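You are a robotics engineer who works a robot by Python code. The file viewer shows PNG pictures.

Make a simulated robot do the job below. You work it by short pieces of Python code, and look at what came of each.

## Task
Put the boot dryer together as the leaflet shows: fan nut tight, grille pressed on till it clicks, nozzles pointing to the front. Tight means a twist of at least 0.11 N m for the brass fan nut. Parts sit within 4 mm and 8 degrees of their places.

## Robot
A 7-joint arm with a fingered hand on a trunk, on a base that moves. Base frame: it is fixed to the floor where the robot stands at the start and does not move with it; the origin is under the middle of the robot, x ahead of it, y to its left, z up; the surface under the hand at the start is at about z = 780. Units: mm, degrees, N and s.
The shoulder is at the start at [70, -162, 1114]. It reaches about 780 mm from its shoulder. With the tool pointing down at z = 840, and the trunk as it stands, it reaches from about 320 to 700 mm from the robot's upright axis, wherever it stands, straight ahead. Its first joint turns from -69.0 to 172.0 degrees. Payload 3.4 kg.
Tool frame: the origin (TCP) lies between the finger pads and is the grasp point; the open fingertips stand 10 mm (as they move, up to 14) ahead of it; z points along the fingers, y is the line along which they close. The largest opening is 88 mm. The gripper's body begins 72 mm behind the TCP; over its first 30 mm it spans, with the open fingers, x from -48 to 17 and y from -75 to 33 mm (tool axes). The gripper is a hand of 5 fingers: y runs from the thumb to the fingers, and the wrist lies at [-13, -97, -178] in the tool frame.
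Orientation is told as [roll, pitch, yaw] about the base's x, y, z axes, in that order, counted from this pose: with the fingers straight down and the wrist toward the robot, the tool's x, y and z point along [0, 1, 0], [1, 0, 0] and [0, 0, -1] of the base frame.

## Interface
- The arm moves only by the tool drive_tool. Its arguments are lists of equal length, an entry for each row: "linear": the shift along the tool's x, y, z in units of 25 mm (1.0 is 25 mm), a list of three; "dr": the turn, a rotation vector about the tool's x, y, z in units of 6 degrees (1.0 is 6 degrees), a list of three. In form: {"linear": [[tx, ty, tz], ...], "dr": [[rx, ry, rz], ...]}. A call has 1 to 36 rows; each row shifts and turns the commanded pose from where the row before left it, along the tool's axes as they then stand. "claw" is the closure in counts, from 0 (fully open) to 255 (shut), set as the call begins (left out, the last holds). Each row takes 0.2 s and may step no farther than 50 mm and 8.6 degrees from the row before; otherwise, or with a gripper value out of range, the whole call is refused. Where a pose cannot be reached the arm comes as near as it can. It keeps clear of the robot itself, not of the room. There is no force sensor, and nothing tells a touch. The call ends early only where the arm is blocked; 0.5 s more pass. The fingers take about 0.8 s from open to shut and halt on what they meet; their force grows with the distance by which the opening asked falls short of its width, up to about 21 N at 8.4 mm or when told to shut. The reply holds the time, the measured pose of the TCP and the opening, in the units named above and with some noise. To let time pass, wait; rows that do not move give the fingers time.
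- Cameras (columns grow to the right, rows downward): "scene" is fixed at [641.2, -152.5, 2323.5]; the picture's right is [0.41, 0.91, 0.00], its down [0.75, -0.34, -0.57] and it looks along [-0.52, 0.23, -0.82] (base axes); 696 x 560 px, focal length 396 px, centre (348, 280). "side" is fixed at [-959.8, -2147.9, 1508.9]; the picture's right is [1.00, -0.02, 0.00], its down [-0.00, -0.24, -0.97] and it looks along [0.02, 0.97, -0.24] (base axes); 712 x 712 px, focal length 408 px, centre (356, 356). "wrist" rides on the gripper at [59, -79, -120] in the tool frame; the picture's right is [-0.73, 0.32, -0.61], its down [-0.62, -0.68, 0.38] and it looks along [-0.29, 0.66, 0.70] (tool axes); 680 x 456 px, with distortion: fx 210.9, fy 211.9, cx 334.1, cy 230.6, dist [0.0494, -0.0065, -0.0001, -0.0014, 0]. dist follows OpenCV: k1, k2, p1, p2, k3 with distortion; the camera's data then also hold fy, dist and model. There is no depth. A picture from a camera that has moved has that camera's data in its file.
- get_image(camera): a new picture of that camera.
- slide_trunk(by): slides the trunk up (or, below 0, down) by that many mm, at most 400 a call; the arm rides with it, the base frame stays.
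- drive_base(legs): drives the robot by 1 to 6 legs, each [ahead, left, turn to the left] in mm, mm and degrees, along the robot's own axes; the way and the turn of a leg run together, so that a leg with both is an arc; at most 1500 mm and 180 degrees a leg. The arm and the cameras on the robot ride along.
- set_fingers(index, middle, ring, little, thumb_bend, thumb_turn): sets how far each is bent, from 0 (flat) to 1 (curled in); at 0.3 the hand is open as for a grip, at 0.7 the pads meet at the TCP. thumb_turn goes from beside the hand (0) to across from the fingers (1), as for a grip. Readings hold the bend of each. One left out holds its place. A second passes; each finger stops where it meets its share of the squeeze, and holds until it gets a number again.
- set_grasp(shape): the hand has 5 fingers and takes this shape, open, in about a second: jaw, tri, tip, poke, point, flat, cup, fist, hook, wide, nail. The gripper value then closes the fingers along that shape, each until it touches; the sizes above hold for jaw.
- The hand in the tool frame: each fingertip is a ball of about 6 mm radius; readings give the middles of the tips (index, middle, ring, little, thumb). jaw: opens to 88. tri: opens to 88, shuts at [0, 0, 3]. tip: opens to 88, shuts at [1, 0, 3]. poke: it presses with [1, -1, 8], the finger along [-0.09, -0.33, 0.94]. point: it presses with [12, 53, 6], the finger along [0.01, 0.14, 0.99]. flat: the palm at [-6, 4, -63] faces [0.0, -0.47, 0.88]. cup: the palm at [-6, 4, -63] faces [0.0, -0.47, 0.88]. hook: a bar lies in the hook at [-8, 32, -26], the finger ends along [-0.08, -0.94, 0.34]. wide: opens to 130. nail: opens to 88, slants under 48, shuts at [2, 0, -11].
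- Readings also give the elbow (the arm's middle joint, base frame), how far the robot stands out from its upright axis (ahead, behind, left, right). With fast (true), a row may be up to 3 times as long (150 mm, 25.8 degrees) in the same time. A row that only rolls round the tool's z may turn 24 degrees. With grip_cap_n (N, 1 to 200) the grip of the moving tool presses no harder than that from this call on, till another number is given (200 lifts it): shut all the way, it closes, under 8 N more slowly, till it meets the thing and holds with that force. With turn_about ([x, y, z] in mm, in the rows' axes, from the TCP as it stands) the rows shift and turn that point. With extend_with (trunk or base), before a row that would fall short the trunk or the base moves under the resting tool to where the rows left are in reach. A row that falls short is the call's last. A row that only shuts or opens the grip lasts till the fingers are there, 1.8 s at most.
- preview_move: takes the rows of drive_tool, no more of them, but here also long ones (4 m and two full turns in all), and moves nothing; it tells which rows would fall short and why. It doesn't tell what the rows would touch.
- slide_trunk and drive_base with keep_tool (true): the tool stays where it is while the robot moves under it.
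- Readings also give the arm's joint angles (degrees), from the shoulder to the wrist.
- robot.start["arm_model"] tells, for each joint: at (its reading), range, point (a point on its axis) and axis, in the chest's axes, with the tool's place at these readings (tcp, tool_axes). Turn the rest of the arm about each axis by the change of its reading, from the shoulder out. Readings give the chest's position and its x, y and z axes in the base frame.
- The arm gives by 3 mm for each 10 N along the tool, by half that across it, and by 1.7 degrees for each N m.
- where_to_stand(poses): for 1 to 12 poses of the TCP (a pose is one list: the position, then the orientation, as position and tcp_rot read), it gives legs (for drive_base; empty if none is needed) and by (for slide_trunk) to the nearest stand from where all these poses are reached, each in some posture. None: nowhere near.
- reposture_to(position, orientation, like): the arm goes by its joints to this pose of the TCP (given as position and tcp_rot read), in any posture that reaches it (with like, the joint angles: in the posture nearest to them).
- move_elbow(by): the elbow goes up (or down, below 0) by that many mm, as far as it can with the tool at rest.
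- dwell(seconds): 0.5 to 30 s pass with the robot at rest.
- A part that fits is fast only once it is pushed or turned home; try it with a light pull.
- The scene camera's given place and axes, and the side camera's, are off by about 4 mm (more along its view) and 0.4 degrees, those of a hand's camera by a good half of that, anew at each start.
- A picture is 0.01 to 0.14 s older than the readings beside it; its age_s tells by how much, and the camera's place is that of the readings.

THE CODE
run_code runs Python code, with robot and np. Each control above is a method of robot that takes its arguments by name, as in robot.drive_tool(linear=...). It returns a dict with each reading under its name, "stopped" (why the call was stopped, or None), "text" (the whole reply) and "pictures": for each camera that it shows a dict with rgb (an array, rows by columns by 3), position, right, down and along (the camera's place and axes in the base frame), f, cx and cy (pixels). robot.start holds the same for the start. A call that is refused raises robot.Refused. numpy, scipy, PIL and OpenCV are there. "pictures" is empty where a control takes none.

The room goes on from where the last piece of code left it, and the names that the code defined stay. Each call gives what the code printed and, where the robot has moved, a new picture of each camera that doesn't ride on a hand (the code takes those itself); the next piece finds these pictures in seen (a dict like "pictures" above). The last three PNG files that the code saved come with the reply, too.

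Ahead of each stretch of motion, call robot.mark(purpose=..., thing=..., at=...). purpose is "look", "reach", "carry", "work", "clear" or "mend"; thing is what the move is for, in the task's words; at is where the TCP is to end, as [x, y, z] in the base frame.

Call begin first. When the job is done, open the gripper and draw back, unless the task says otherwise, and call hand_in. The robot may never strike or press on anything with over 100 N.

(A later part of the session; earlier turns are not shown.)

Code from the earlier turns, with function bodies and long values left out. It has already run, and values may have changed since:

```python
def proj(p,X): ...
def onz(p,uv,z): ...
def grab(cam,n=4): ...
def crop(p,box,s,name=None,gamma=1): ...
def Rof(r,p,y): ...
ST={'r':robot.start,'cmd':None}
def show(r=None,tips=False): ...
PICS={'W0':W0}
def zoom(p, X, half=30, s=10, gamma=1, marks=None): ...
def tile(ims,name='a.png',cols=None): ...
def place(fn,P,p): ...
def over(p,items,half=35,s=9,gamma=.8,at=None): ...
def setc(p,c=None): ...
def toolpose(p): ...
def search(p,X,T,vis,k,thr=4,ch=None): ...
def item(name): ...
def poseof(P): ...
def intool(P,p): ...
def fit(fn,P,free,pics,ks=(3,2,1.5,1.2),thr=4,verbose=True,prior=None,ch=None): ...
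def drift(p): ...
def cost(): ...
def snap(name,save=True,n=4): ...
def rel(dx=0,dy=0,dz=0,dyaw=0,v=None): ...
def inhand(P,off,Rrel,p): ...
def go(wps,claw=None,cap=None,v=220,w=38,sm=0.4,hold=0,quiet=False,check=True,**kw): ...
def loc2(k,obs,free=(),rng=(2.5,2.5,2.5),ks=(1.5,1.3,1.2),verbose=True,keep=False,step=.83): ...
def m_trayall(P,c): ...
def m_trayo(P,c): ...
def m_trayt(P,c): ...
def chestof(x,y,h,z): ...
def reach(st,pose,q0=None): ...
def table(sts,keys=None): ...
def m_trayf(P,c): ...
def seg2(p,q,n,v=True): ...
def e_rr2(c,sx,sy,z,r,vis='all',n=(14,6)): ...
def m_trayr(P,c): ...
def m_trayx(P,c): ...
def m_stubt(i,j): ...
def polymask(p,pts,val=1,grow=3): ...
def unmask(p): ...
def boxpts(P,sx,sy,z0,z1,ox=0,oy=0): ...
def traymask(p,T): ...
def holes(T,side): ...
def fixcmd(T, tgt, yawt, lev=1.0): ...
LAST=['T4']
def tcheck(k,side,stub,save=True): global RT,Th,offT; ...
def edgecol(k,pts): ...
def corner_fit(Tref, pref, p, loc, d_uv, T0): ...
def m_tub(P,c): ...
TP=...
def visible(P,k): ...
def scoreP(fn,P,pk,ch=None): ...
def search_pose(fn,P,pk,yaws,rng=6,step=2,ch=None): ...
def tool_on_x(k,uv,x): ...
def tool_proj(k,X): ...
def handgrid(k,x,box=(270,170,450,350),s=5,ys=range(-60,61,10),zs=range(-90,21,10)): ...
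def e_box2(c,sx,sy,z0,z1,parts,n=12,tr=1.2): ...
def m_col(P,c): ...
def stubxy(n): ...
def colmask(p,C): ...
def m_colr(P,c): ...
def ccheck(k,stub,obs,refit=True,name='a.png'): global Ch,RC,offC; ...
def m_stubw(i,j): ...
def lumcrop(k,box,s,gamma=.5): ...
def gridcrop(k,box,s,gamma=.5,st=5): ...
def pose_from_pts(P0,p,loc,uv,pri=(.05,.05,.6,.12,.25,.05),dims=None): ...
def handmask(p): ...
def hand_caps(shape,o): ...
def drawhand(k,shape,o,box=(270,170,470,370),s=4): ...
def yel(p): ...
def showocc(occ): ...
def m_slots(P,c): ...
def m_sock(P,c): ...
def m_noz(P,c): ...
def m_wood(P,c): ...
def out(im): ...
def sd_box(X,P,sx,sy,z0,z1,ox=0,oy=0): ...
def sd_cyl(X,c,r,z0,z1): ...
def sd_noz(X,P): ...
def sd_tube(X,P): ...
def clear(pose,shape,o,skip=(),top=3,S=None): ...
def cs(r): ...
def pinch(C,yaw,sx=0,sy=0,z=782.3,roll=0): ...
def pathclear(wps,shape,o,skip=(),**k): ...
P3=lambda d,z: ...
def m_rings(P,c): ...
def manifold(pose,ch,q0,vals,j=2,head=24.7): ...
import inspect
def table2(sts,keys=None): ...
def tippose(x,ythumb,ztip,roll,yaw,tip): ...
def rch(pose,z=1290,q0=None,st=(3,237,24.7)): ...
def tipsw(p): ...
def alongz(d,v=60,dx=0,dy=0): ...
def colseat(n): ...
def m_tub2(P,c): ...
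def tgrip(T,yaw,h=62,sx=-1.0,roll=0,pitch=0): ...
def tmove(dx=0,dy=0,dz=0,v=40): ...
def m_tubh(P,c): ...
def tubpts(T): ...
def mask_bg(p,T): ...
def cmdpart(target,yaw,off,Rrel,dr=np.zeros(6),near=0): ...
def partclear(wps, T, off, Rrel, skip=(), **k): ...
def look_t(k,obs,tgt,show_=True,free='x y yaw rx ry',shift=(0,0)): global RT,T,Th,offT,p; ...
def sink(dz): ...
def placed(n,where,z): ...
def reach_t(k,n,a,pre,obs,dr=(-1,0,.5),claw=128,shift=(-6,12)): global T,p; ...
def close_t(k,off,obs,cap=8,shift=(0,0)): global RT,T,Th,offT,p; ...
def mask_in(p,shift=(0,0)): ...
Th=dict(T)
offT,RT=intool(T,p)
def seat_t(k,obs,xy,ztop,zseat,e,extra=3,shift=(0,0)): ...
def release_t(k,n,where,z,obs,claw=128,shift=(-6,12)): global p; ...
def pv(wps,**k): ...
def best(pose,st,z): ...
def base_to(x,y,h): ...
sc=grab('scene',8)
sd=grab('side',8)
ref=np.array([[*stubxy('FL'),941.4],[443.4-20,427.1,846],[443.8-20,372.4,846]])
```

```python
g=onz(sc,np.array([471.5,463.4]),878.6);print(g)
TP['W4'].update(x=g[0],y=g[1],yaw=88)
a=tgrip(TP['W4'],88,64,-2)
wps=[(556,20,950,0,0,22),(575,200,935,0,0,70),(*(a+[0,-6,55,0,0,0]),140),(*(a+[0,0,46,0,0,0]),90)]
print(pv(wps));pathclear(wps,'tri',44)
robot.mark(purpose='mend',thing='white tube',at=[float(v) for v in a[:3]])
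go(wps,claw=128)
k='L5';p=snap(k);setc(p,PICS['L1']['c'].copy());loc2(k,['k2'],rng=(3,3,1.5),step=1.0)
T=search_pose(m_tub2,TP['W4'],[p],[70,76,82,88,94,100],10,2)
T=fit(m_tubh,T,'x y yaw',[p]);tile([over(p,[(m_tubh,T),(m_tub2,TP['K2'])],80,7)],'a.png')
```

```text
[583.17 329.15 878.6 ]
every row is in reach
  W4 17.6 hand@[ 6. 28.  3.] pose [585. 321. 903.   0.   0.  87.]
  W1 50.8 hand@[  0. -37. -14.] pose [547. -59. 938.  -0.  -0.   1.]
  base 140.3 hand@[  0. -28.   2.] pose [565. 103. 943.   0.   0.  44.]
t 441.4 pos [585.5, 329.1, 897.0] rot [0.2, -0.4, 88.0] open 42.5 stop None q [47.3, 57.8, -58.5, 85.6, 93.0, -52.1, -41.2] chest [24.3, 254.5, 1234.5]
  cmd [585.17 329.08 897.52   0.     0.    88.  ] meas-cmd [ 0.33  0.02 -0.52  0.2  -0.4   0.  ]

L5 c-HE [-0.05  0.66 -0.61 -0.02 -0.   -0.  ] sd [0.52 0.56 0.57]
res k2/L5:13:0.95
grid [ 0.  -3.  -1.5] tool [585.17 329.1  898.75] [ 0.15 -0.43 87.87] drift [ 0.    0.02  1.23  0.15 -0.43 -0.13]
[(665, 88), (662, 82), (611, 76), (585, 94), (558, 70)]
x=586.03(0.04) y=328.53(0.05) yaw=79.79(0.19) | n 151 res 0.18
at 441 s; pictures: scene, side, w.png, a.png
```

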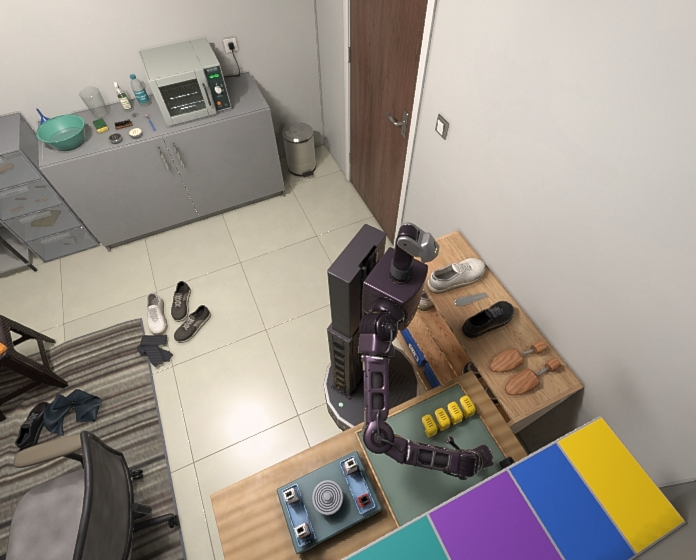

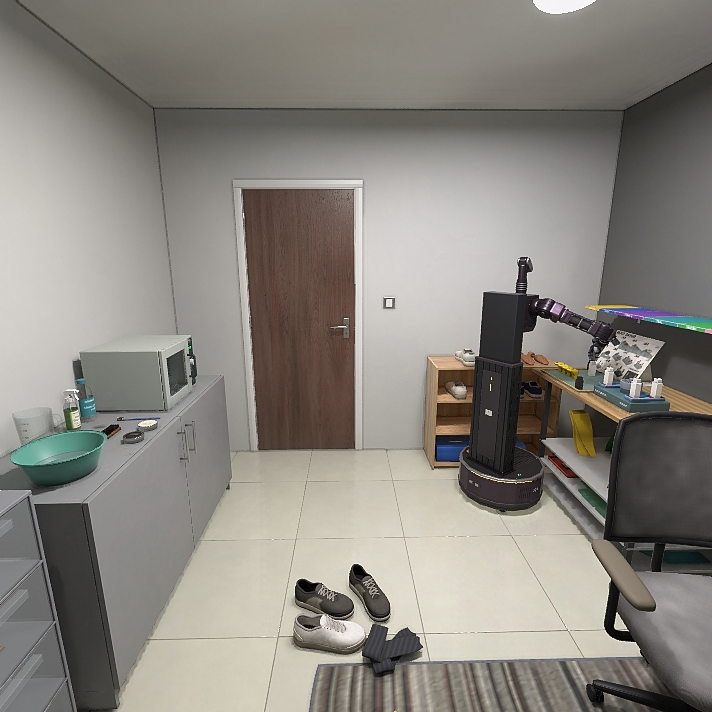

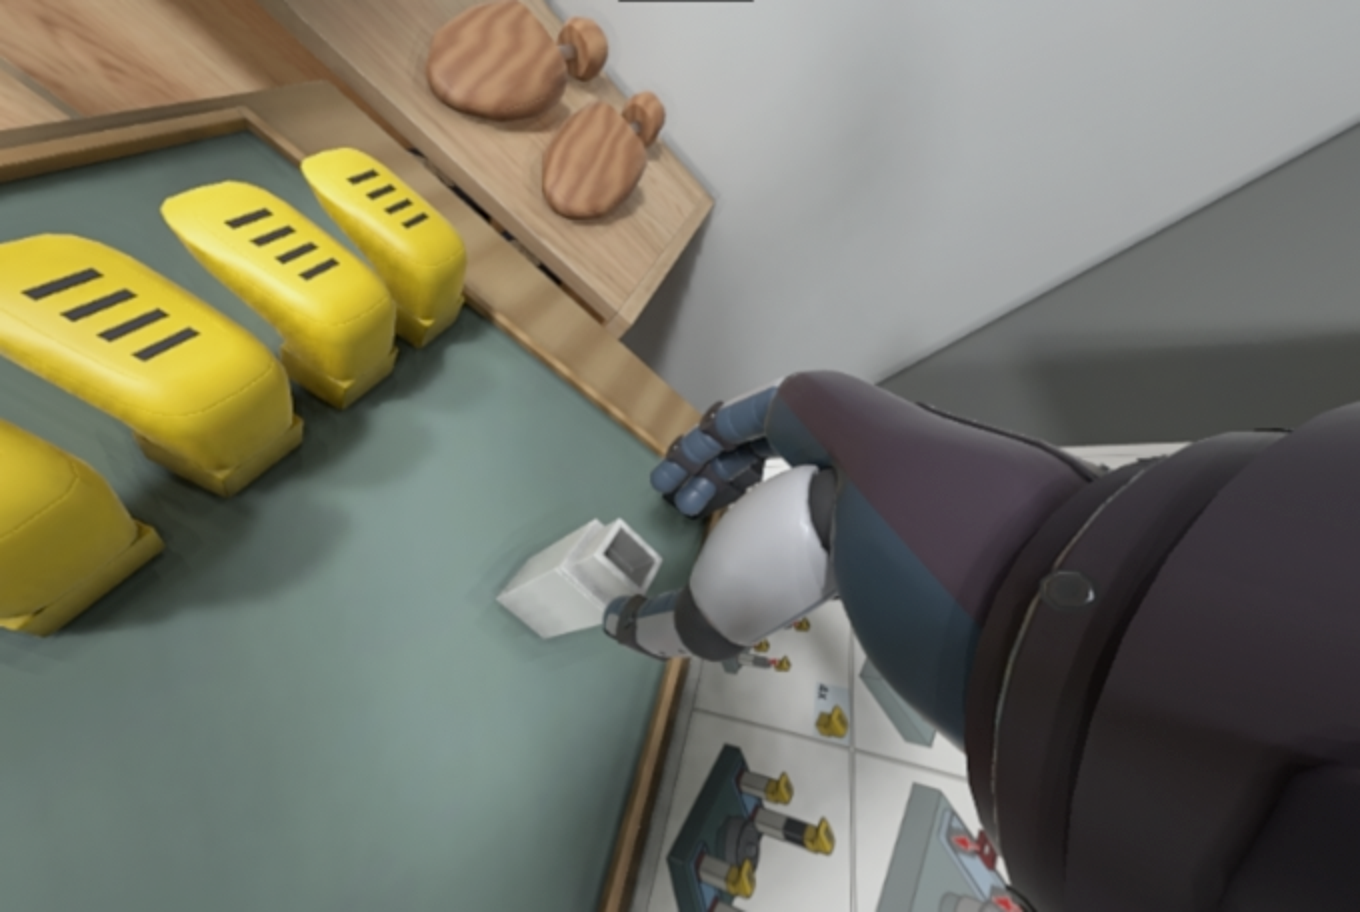

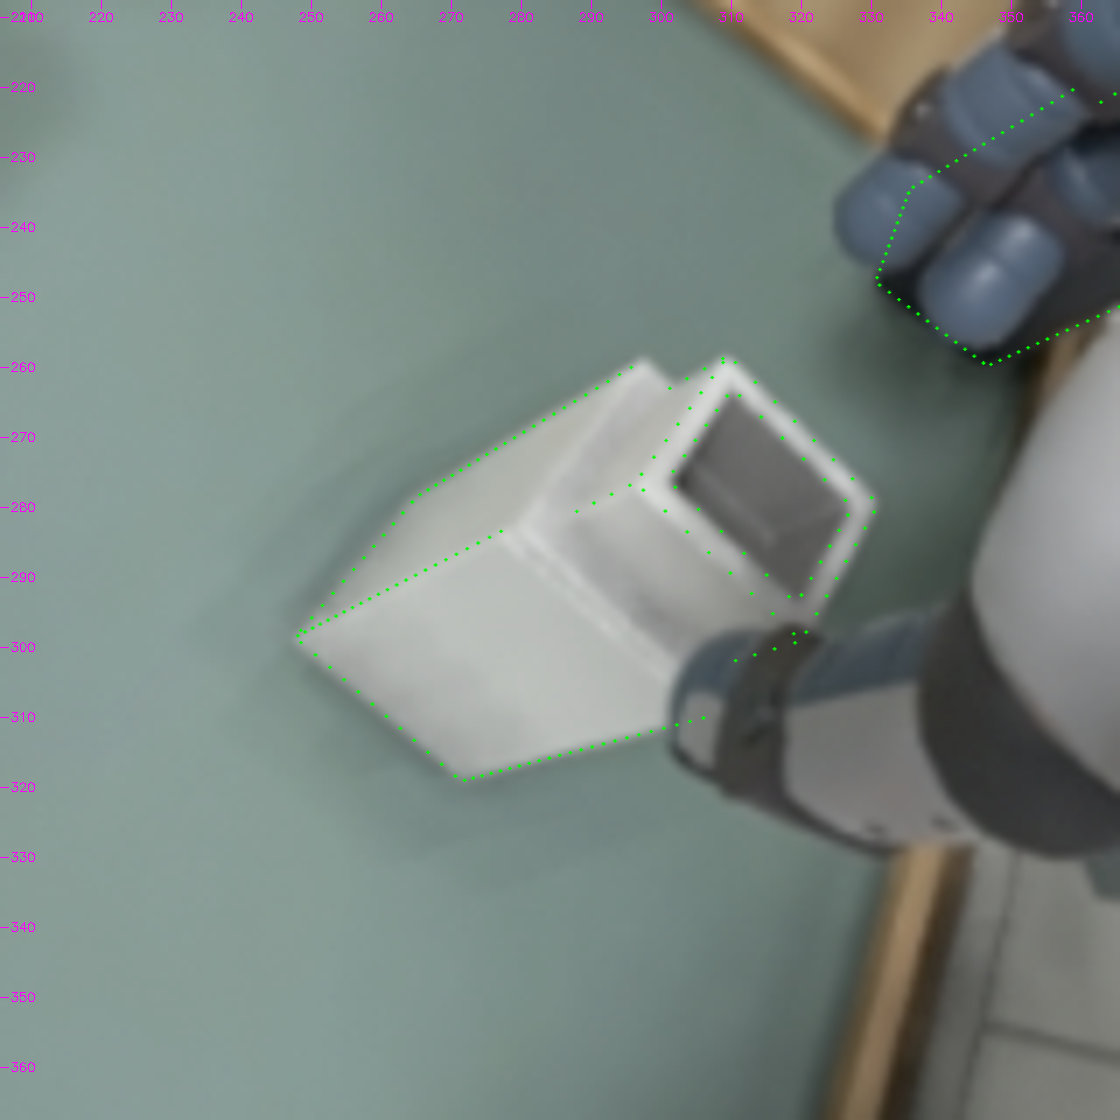

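```python
dr=drift(p);TP['W4'].update(x=T['x'],y=T['y'],yaw=T['yaw']+.7);yw=TP['W4']['yaw']
a=tgrip(TP['W4'],yw,60.5,-2.2);print(cs(clear(a,'tri',44)));a[:3]+=Rof(0,0,yw)@[0,.5,0]-dr[:3]
go([(*(a+[0,0,30,0,0,0]),70),(*a,70)],quiet=True);show()
p0=p;k='L6';p=snap(k,False);loc2(k,['n2','n3','n4']);mask_in(p,(-6,12));T=fit(m_tubh,{**TP['W4'],'rx':0,'ry':0},'x y yaw',[p],ks=(2.5,1.5,1.2));off,Rr=intool(T,p);print(off)
if abs(off[1]+.7)<1.0: off[1]=-.1
OBS_N=['n2','n3','n4']
close_t('L7',off,OBS_N,cap=12);print(intool(fit(m_tubh,T,'x y z yaw rx ry',[p]),p)[0])
im=[over(p,[(m_tubh,T)],65,7)]
go([rel(0,-3,25,0,60)],quiet=True);show(tips=True)
e=look_t('L8',OBS_N,[0,0,0]);print(intool(fit(m_tubh,T,'x y z yaw rx ry',[p]),p)[0])
tile(im+[over(p,[(m_tubh,T)],65,7)],'a.png')
```

```text
W4 4.8 @(-22, 3, -28) | K2 68.1 @(-8, 48, -31) | wood 90.3 @(-9, 28, 3)
t 443.0 pos [588.1, 328.0, 846.7] rot [0.2, -0.2, 80.7] open 42.5 stop None q [42.4, 55.1, -59.6, 81.9, 87.7, -43.8, -36.2] chest [24.3, 254.6, 1234.5]
  cmd [588.28 328.64 846.79   0.     0.    80.49] meas-cmd [-0.18 -0.64 -0.09  0.2  -0.2   0.21]

L6 c-HE [ 0.64 -0.25 -0.13  0.02  0.    0.02] sd [0.24 0.26 0.32]
res n2/L6:5:1.25 n3/L6:72:0.29 n4/L6:72:0.17
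grid [ 0.82 -0.01 -0.01] tool [587.13 327.94 847.57] [ 0.15 -0.22 80.59] drift [-1.15 -0.7   0.78  0.15 -0.22  0.1 ]
x=585.38(0.08) y=326.72(0.09) yaw=80.57(0.40) | n 105 res 0.26
[ 1.36 -1.72 60.05]
t 445.2 pos [587.8, 327.0, 846.2] rot [0.1, -0.2, 80.7] open 20.6 stop None q [42.1, 55.4, -59.5, 82.1, 87.8, -43.6, -36.3] chest [24.2, 254.6, 1234.5]
  cmd [588.01 327.04 846.79   0.     0.    80.49] meas-cmd [-0.21 -0.04 -0.59  0.1  -0.2   0.21]
  tips [[8.2, 15.7, 3.7], [-6.9, 16.2, 2.8], [-21.0, -6.4, -52.1], [-29.9, -7.1, -58.5], [-0.2, -17.5, 1.8]] bend [0.6, 0.6, 1.0, 1.0, 0.59, 1.0]

L7 c-HE [ 0.06  0.01 -0.15  0.02  0.    0.03] sd [0.22 0.24 0.31]
res n2/L7:8:1.15 n3/L7:72:0.30 n4/L7:72:0.15
grid [ 0.82 -0.84  0.82] tool [586.35 326.13 846.96] [ 0.08 -0.25 80.58] drift [-1.66 -0.91  0.17  0.08 -0.25  0.09]
x=583.11(0.21) y=324.96(0.19) yaw=81.91(0.58) rx=-2.16(0.35) ry=1.74(0.23) | n 103 res 0.42
off [ 2.92 -1.95 59.44]
x=582.66(0.38) y=324.47(0.46) z=789.32(1.40) yaw=81.67(0.59) rx=-1.51(0.54) ry=1.31(0.41) | n 103 res 0.40
[ 3.29 -2.49 57.63]
t 446.6 pos [589.1, 323.6, 870.6] rot [0.1, -0.2, 80.7] open 20.6 stop None q [43.8, 57.5, -58.7, 85.4, 87.6, -46.0, -33.7] chest [24.4, 254.5, 1234.5]
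  cmd [588.01 324.04 871.79   0.     0.    80.49] meas-cmd [ 1.09 -0.44 -1.19  0.1  -0.2   0.21]
  tips [[8.2, 15.7, 3.7], [-6.9, 16.2, 2.8], [-21.5, -5.4, -55.1], [-31.7, -4.9, -58.7], [-0.2, -17.5, 1.8]] bend [0.6, 0.6, 1.0, 1.0, 0.59, 1.0]

L8 c-HE [ 0.81 -0.58 -0.29  0.04  0.    0.07] sd [0.21 0.22 0.32]
res n2/L8:28:1.00 n3/L8:72:0.22 n4/L8:72:0.13
grid [ 1.65 -0.84  0.82] tool [587.83 323.57 871.27] [ 0.07 -0.2  80.53] drift [-0.18 -0.47 -0.52  0.07 -0.2   0.04]
x=583.79(0.15) y=321.75(0.14) yaw=82.40(0.42) rx=-2.75(0.28) ry=2.45(0.18) | n 103 res 0.33
off [ 3.61 -2.67 59.44] change [ 0.68 -0.72 -0.  ]
ERR [583.79 321.75 811.83] yaw 82.40 rx -2.75 ry 2.45
x=583.37(0.31) y=321.34(0.33) z=813.43(1.12) yaw=82.09(0.45) rx=-2.16(0.50) ry=2.10(0.34) | n 101 res 0.33
[ 3.96 -3.14 57.84]
at 447 s; pictures: scene, side, a.png
```

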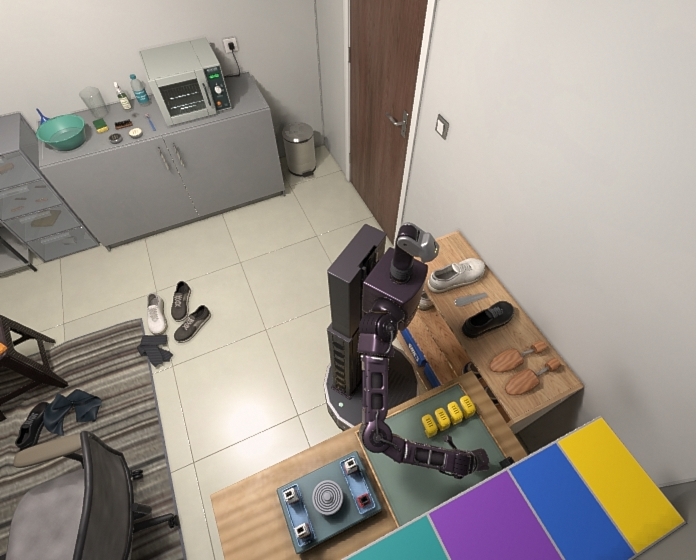

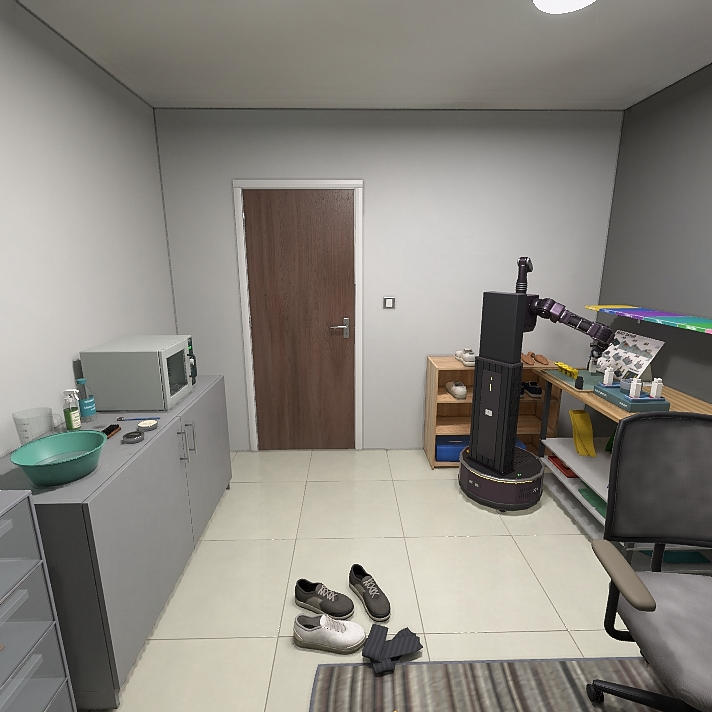

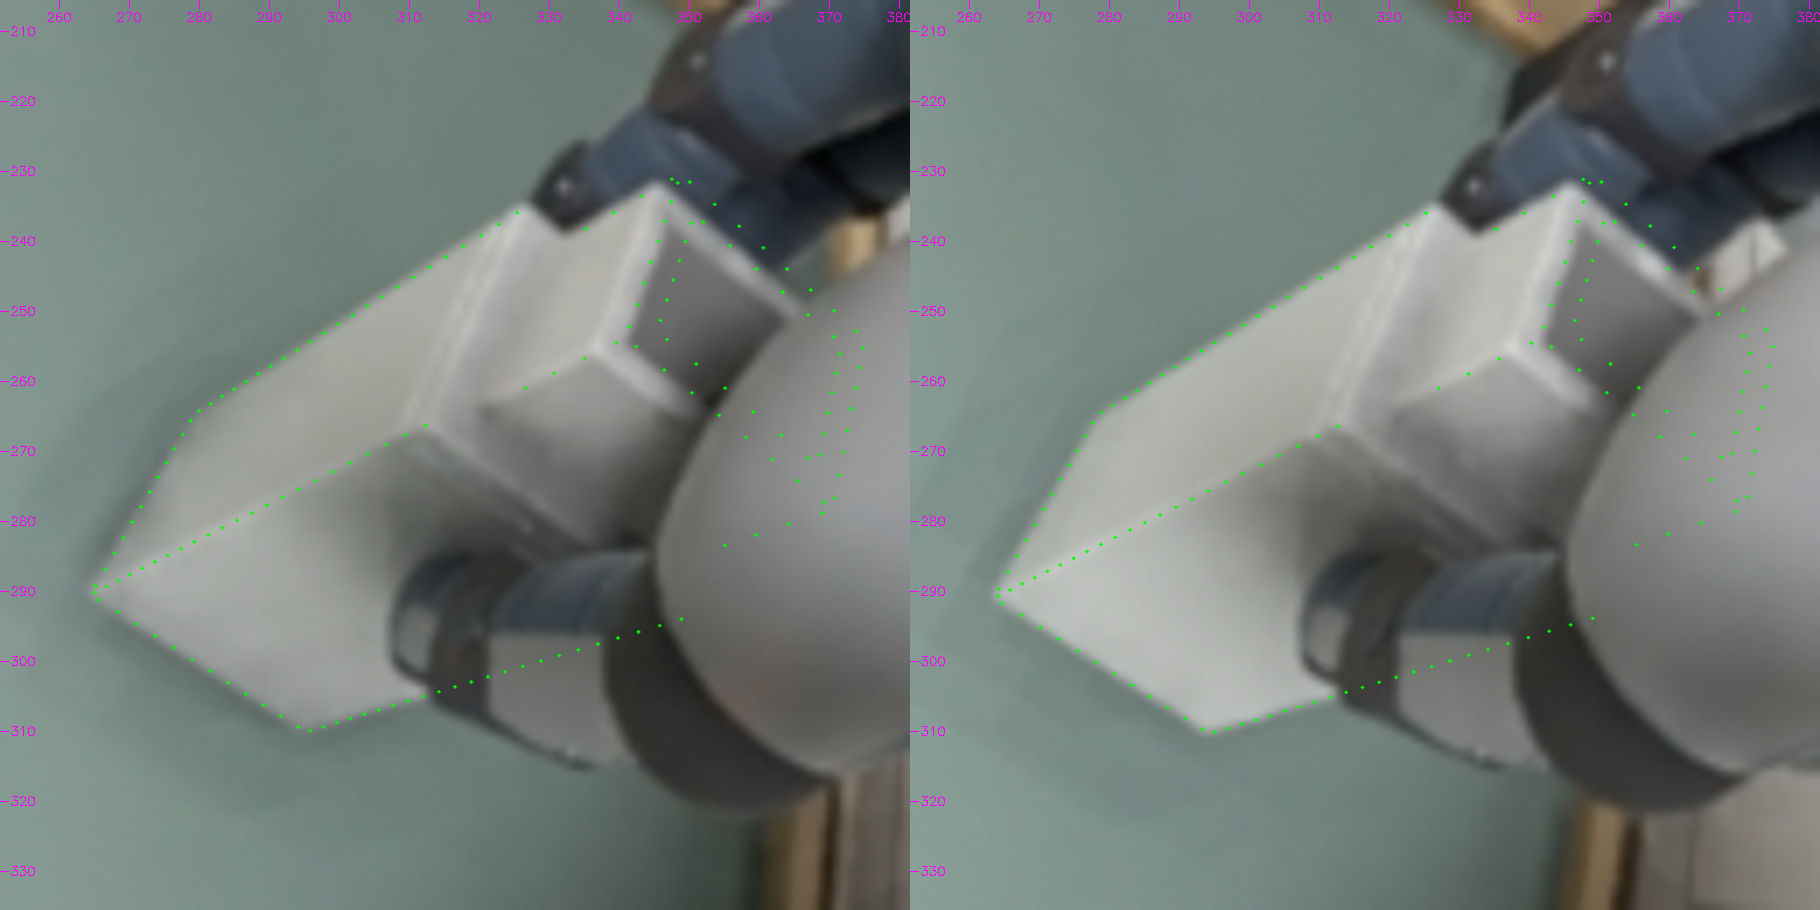

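```python
def qual(fn,P,p):
    X,Tn,v=place(fn,P,p);c=search(p,X,Tn,v,1.2,4);d=((proj(p,X)-c[0])*c[1]).sum(1)
    return float((np.exp(-(d/.4)**2)*c[3])[c[2]].sum())
def mfit(fn,P,free,p,dzs=(0,),tl=(-2,0,2)):
    o=[]
    for dz in dzs:
        for a_ in tl:
            for b_ in tl:
                Q=fit(fn,{**P,'z':P['z']+dz,'rx':P.get('rx',0)+a_,'ry':P.get('ry',0)+b_},free,[p],ks=(2,1.5,1.2),verbose=False);o.append((qual(fn,Q,p),Q))
    o.sort(key=lambda a:-a[0]);print('q',[round(a[0]) for a in o[:9]]);return fit(fn,o[0][1],free,[p],ks=(1.2,))
for kk in('L6','L7','L8'):
    pp=PICS[kk];T0={**TP['W4'],'rx':0,'ry':0,'x':585.4,'y':326.7} if kk=='L6' else inhand(Th,np.array([2,-1.,60.5]),RT,pp)
    if kk!='L6': T0.update(rx=0,ry=0)
    Q=mfit(m_tubh,T0,'x y z yaw rx ry',pp,tl=(-1,1),dzs=(-1.5,1.5));print(kk,intool(Q,pp)[0])
tile([over(p,[(m_tubh,Q)],65,7)],'a.png')
```

```text
q [62, 62, 56, 54, 53, 46, 42, 42]
x=585.49(0.20) y=326.87(0.25) z=787.56(0.70) yaw=80.42(0.34) rx=0.25(0.23) ry=-0.17(0.18) | n 108 res 0.21
L6 [ 1.28 -1.55 60.01]
q [70, 70, 65, 65, 59, 51, 51, 38]
x=583.46(0.18) y=325.29(0.21) z=787.10(0.60) yaw=80.44(0.28) rx=-0.44(0.22) ry=-0.02(0.16) | n 111 res 0.23
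L7 [ 2.63 -1.57 59.86]
q [68, 68, 68, 68, 65, 58, 53, 43]
x=584.02(0.17) y=321.94(0.18) z=811.77(0.57) yaw=81.76(0.30) rx=-0.87(0.21) ry=0.73(0.15) | n 116 res 0.22
L8 [ 3.41 -2.44 59.5 ]
at 447 s; pictures: a.png
```

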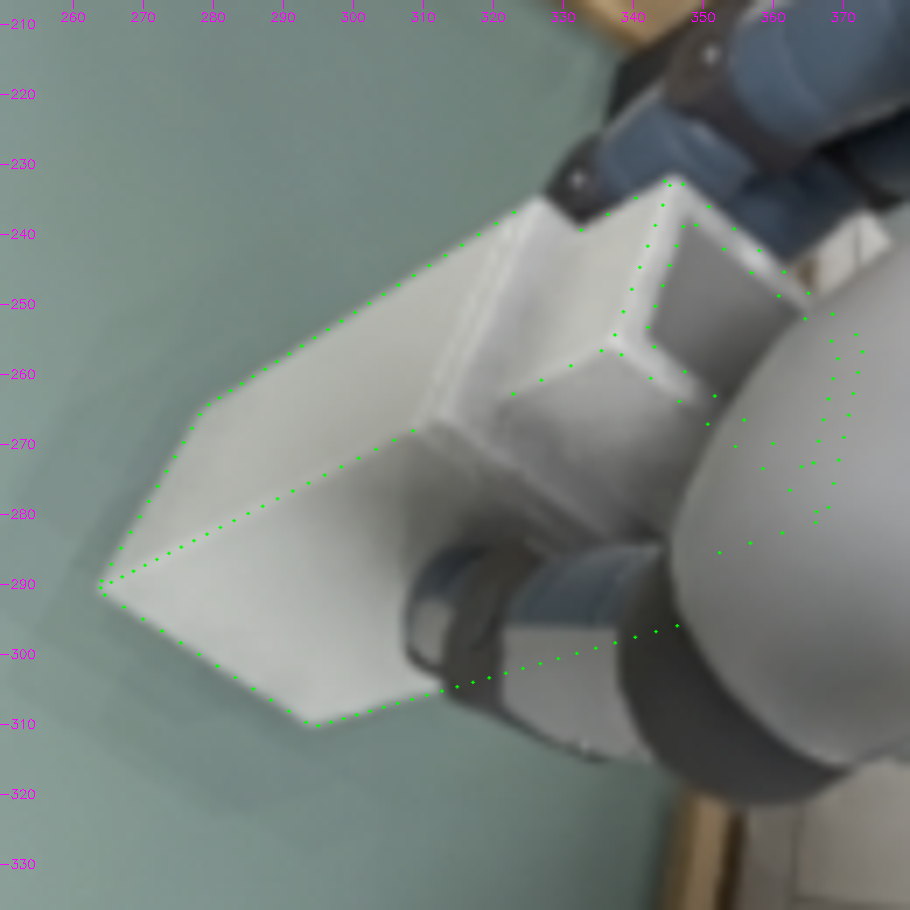

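```python
pp=PICS['L4'];unmask(pp);loc2('L4',['grR']);fn,P=item('swRL');print(P['x'],P['y']);fit(lambda P,c:e_box2(c,19.4,25.4,15,33,'ts')+e_box2(c,14.2,20.2,15,33,'t'),{'x':P['x'],'y':P['y'],'z':835.8,'yaw':0},'x y',[pp])
Q['z']=toolpose(p)[0][2]-59.9;Q=fit(m_tubh,Q,'x y yaw rx ry',[p],ks=(1.5,1.2));Th=dict(Q);offT,RT=intool(Q,p);print(offT)
def look_t(k,obs,tgt,free='x y yaw rx ry',shift=(0,0)):
    global offT,RT,Th,p,T
    p=snap(k,False)
    if ST['r']['opening']<12: raise RuntimeError('EMPTY HAND')
    T=inhand(Th,offT,RT,p);mask_bg(p,T);loc2(k,obs);T=inhand(Th,offT,RT,p);mask_in(p,shift)
    T=mfit(m_tubh,T,free,p,tl=(-1,0,1));o,RT=intool(T,p);print('off',o,'change',o-offT);offT=o;Th=dict(T);LAST[0]=k
    e=poseof(T)[0]-np.array(tgt);print('ERR',e,'yaw %.2f rx %.2f ry %.2f'%(T['yaw'],T['rx'],T['ry']))
    return e
hv=cmdpart([*stubxy('RL'),868.8+5],0,offT,RT,np.array([-1,0,.5,0,0,0]));print(hv)
c=ST['cmd']
wps=[(c[0]-6,c[1]-60,900,0,0,76),(565,110,935,0,0,50),(*(hv+[2,30,24,0,0,10]),130),(*(hv+[0,1,12,0,0,0]),80),(*hv,60)]
print(pv(wps,v=160));partclear(wps,Th,offT,RT,('W4',))
robot.mark(purpose='carry',thing='white tube',at=[546,-62,934])
go(wps,v=160)
e=look_t('L9',['grR'],[*stubxy('RL'),868.8])
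tile([over(p,[(m_tubh,T)],65,7),over(p,[item('swRL')],38,12,.55)],'a.png')
```

```text
L4 c-HE [-0.   -0.86  0.39  0.01  0.01  0.01] sd [0.23 0.14 0.29]
res grR/L4:199:0.14
grid [ 0.82 -0.01  0.82] tool [545.33 -61.72 938.  ] [-0.18 -0.15  0.7 ] drift [-0.94 -0.09  0.47 -0.14  0.21 -0.1 ]
492.15 -165.0
x=492.61(0.23) y=-165.86(0.31) | n 72 res 0.54
x=584.12(0.08) y=322.05(0.08) yaw=81.82(0.26) rx=-1.00(0.09) ry=0.82(0.08) | n 115 res 0.21
[ 3.33 -2.32 59.9 ]
[545.93 -63.   933.26  -0.58  -1.32  -1.29]
every row is in reach
  part: stubs 4.5 @[546. -63. 933.] | trays 23.8 @[546. -63. 933.] | base 37.5 @[546. -63. 933.] | wood 83.1 @[588. 322. 873.]
t 451.5 pos [545.8, -64.0, 933.2] rot [-0.5, -1.5, -1.3] open 20.5 stop None q [63.8, 114.8, -103.4, 109.5, 39.6, -24.1, 68.6] chest [23.8, 253.5, 1233.9]
  cmd [545.93 -63.   933.26  -0.58  -1.32  -1.29] meas-cmd [-0.13 -1.   -0.06  0.08 -0.18 -0.01]

L9 c-HE [-0.33 -0.24  0.04  0.01  0.    0.  ] sd [0.22 0.13 0.28]
res grR/L9:206:0.14
grid [-0.01  0.82  0.82] tool [545.29 -64.37 933.98] [-0.54 -1.49 -1.37] drift [-0.64 -1.37  0.72  0.04 -0.17 -0.08]
q [78, 77, 77, 77, 74, 73, 73, 42, 35]
x=544.90(0.09) y=-63.27(0.09) yaw=-0.15(0.19) rx=-1.02(0.07) ry=-0.87(0.11) | n 115 res 0.21
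off [ 1.65 -1.98 59.92] change [-1.68  0.34  0.02]
ERR [ 0.84 -3.02  5.21] yaw -0.15 rx -1.02 ry -0.87
at 452 s; pictures: scene, side, a.png
```

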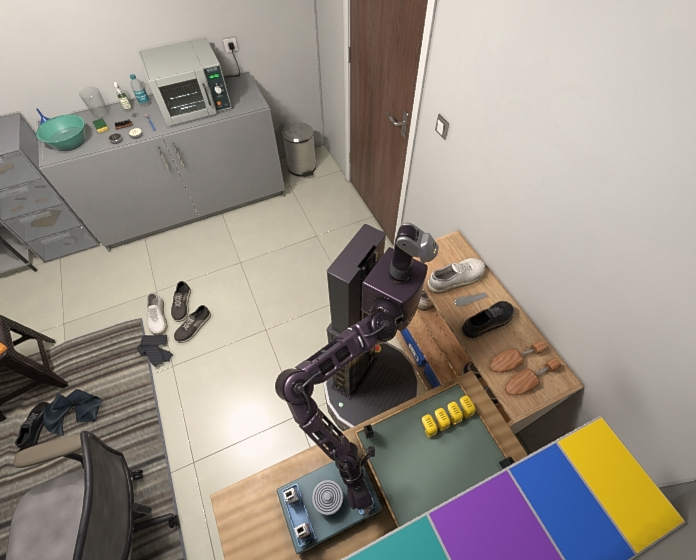

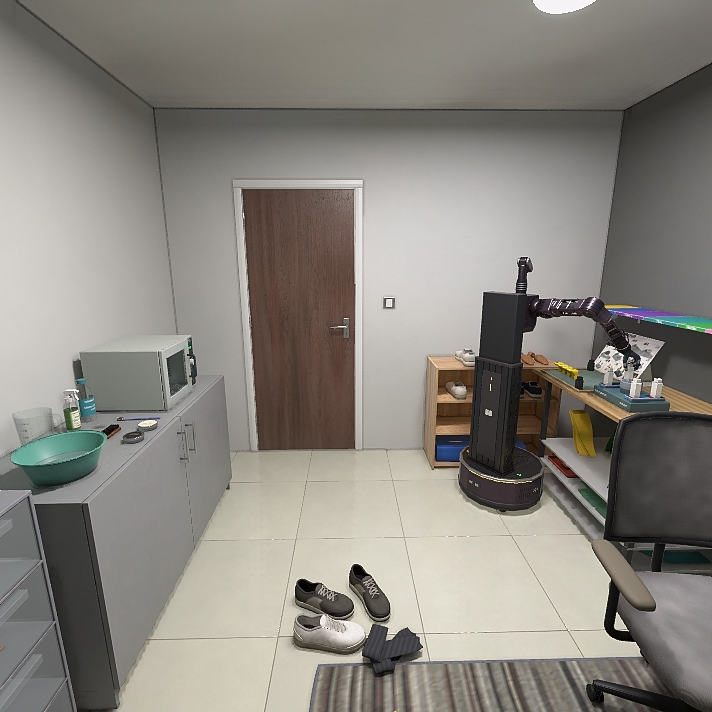

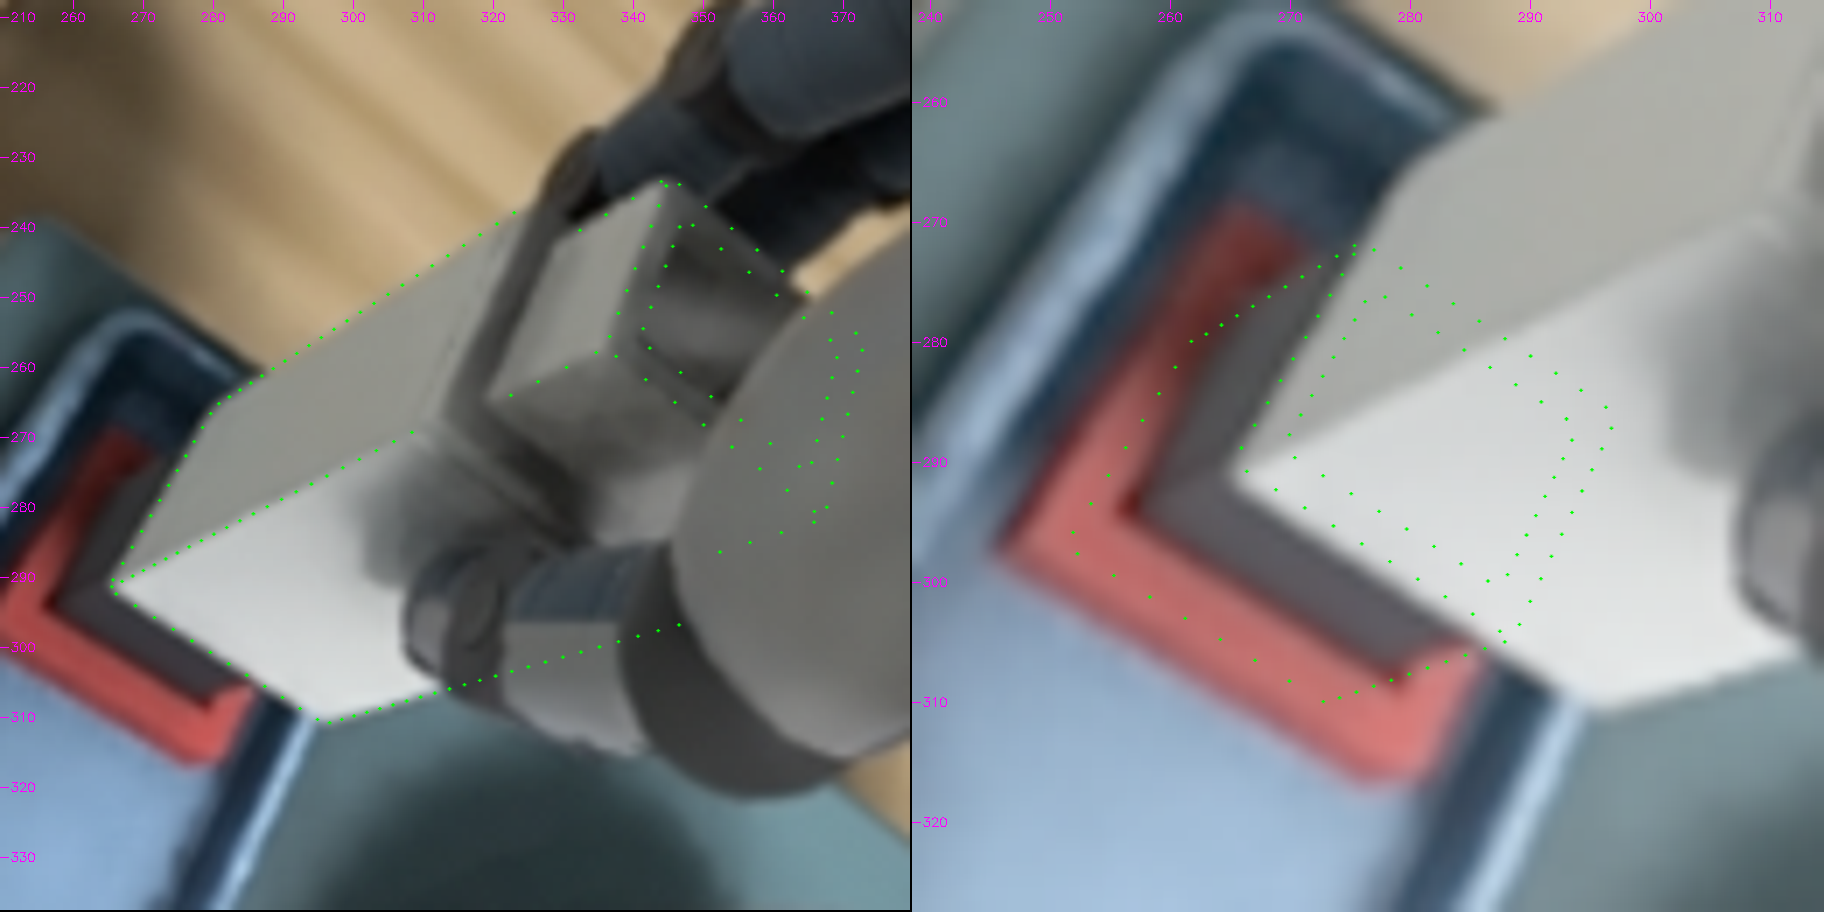

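```python
m_stubtop=lambda P,c:e_box2(c,19.4,25.4,15,33,'ts')+e_box2(c,14.2,20.2,15,33,'t')
sq=fit(m_stubtop,{'x':stubxy('RL')[0],'y':stubxy('RL')[1],'z':835.8,'yaw':0},'x y',[PICS['L4']],ks=(1.5,1.2));RLxy=(np.array([sq['x'],sq['y']])+stubxy('RL'))/2;print(stubxy('RL'),RLxy)
c=fixcmd(T,[*RLxy,868.8+3.5],0,lev=.8);print(c-ST['cmd'])
go([(*c,40)],hold=1)
e=look_t('L10',['grR'],[*RLxy,868.8])
if max(abs(e[0]),abs(e[1]))<.6: e=seat_t('L11',['grR'],RLxy,868.8,850.5,e)
```

```text
x=544.03(0.09) y=-60.24(0.08) | n 109 res 0.28
[544.06 -60.25] [544.04 -60.24]
[-0.12  2.17 -1.75  0.8   0.72  0.14]
t 452.6 pos [546.4, -61.9, 931.0] rot [0.1, -0.6, -1.1] open 20.5 stop None q [62.4, 114.4, -102.7, 109.0, 41.7, -23.1, 67.7] chest [23.7, 253.6, 1233.9]
  cmd [545.82 -60.83 931.52   0.22  -0.61  -1.15] meas-cmd [ 0.58 -1.07 -0.52 -0.12  0.01  0.05]

L10 c-HE [-0.45 -1.1   0.44  0.01  0.02  0.01] sd [0.23 0.14 0.28]
res grR/L10:204:0.14
grid [ 1.65 -0.01 -0.01] tool [544.61 -62.   932.12] [ 0.19 -0.72 -1.22] drift [-1.2  -1.18  0.61 -0.03 -0.11 -0.08]
q [77, 77, 77, 77, 77, 77, 71, 65, 48]
x=543.39(0.09) y=-60.08(0.09) yaw=-0.11(0.19) rx=-0.25(0.08) ry=-0.19(0.11) | n 115 res 0.22
off [ 1.7  -2.02 59.92] change [ 0.05 -0.03 -0.  ]
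ERR [-0.66  0.17  3.39] yaw -0.11 rx -0.25 ry -0.19
at 453 s; pictures: scene, side
```

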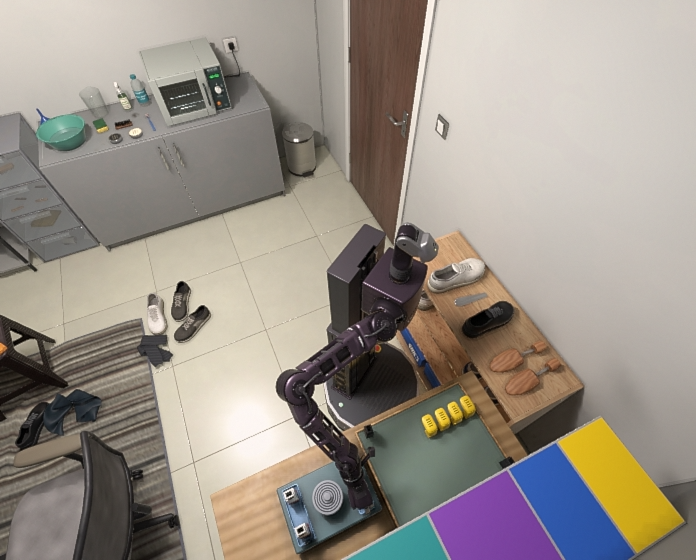

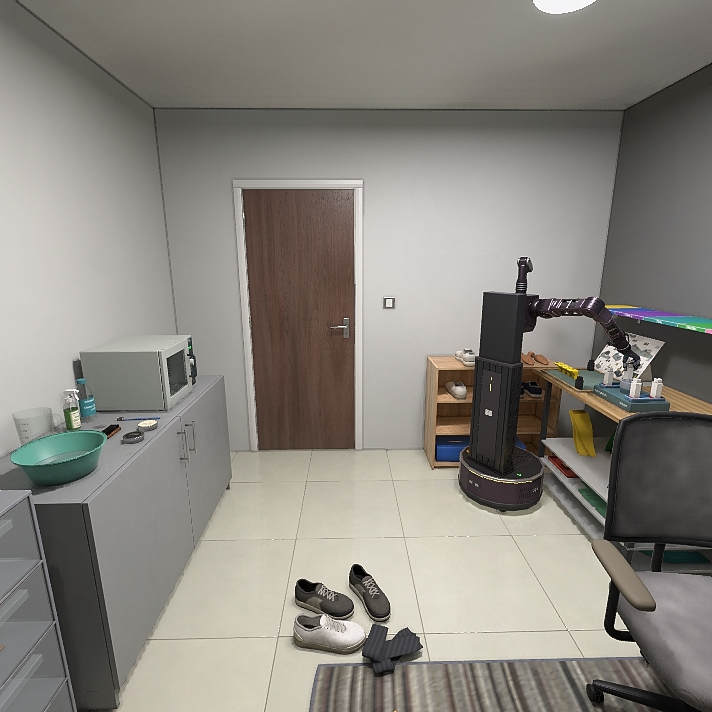

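```python
e=seat_t('L11',['grR'],RLxy,868.8,850.5,e)
```

```text
t 453.5 pos [545.8, -61.4, 922.3] rot [0.2, -0.6, -1.2] open 20.5 stop None q [63.2, 114.6, -103.0, 109.2, 42.1, -23.5, 67.0] chest [24.8, 252.9, 1224.3]
  cmd [545.82 -60.83 922.13   0.22  -0.61  -1.15] meas-cmd [-0.02 -0.57  0.17 -0.02  0.01 -0.05]

L11a c-HE [-0.45 -1.02 -0.16  0.01  0.01  0.01] sd [0.24 0.14 0.28]
res grR/L11a:194:0.14
grid [ 0.82  0.82 -0.01] tool [544.11 -61.8  922.9 ] [ 0.2  -0.68 -1.27] drift [-1.7  -0.98  0.77 -0.02 -0.08 -0.12]
q [78, 78, 78, 78, 73, 72, 65, 63, 41]
x=543.15(0.08) y=-59.91(0.07) yaw=0.06(0.16) rx=-0.25(0.06) ry=-0.33(0.09) | n 115 res 0.18
off [ 1.66 -1.71 59.92] change [-0.05  0.3   0.  ]
ERR [-0.89  0.33 -5.83] yaw 0.06 rx -0.25 ry -0.33
t 454.4 pos [545.9, -61.1, 909.9] rot [0.3, -0.8, -1.0] open 21.2 stop None q [63.6, 114.3, -103.5, 108.8, 41.8, -23.3, 67.1] chest [23.7, 254.1, 1210.7]
  cmd [545.82 -60.83 906.66   0.22  -0.61  -1.15] meas-cmd [ 0.08 -0.27  3.24  0.08 -0.19  0.15]

L11b c-HE [-0.26 -0.85  0.15  0.01  0.01  0.01] sd [0.27 0.15 0.28]
res grR/L11b:177:0.16
grid [ 0.82 -0.01 -0.01] tool [544.53 -61.81 909.31] [ 0.23 -0.82 -1.2 ] drift [-1.29 -0.98  2.65  0.01 -0.21 -0.05]
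q [81, 81, 81, 81, 80, 70, 66, 65, 43]
x=542.79(0.14) y=-59.19(0.10) z=850.57(0.40) yaw=0.36(0.14) rx=0.29(0.09) ry=0.27(0.17) | n 108 res 0.16
off [ 2.34 -2.63 58.72] change [ 0.69 -0.92 -1.21]
ERR [-1.25  1.05  0.07] yaw 0.36 rx 0.29 ry 0.27
at 454 s; pictures: scene, side, a.png
```

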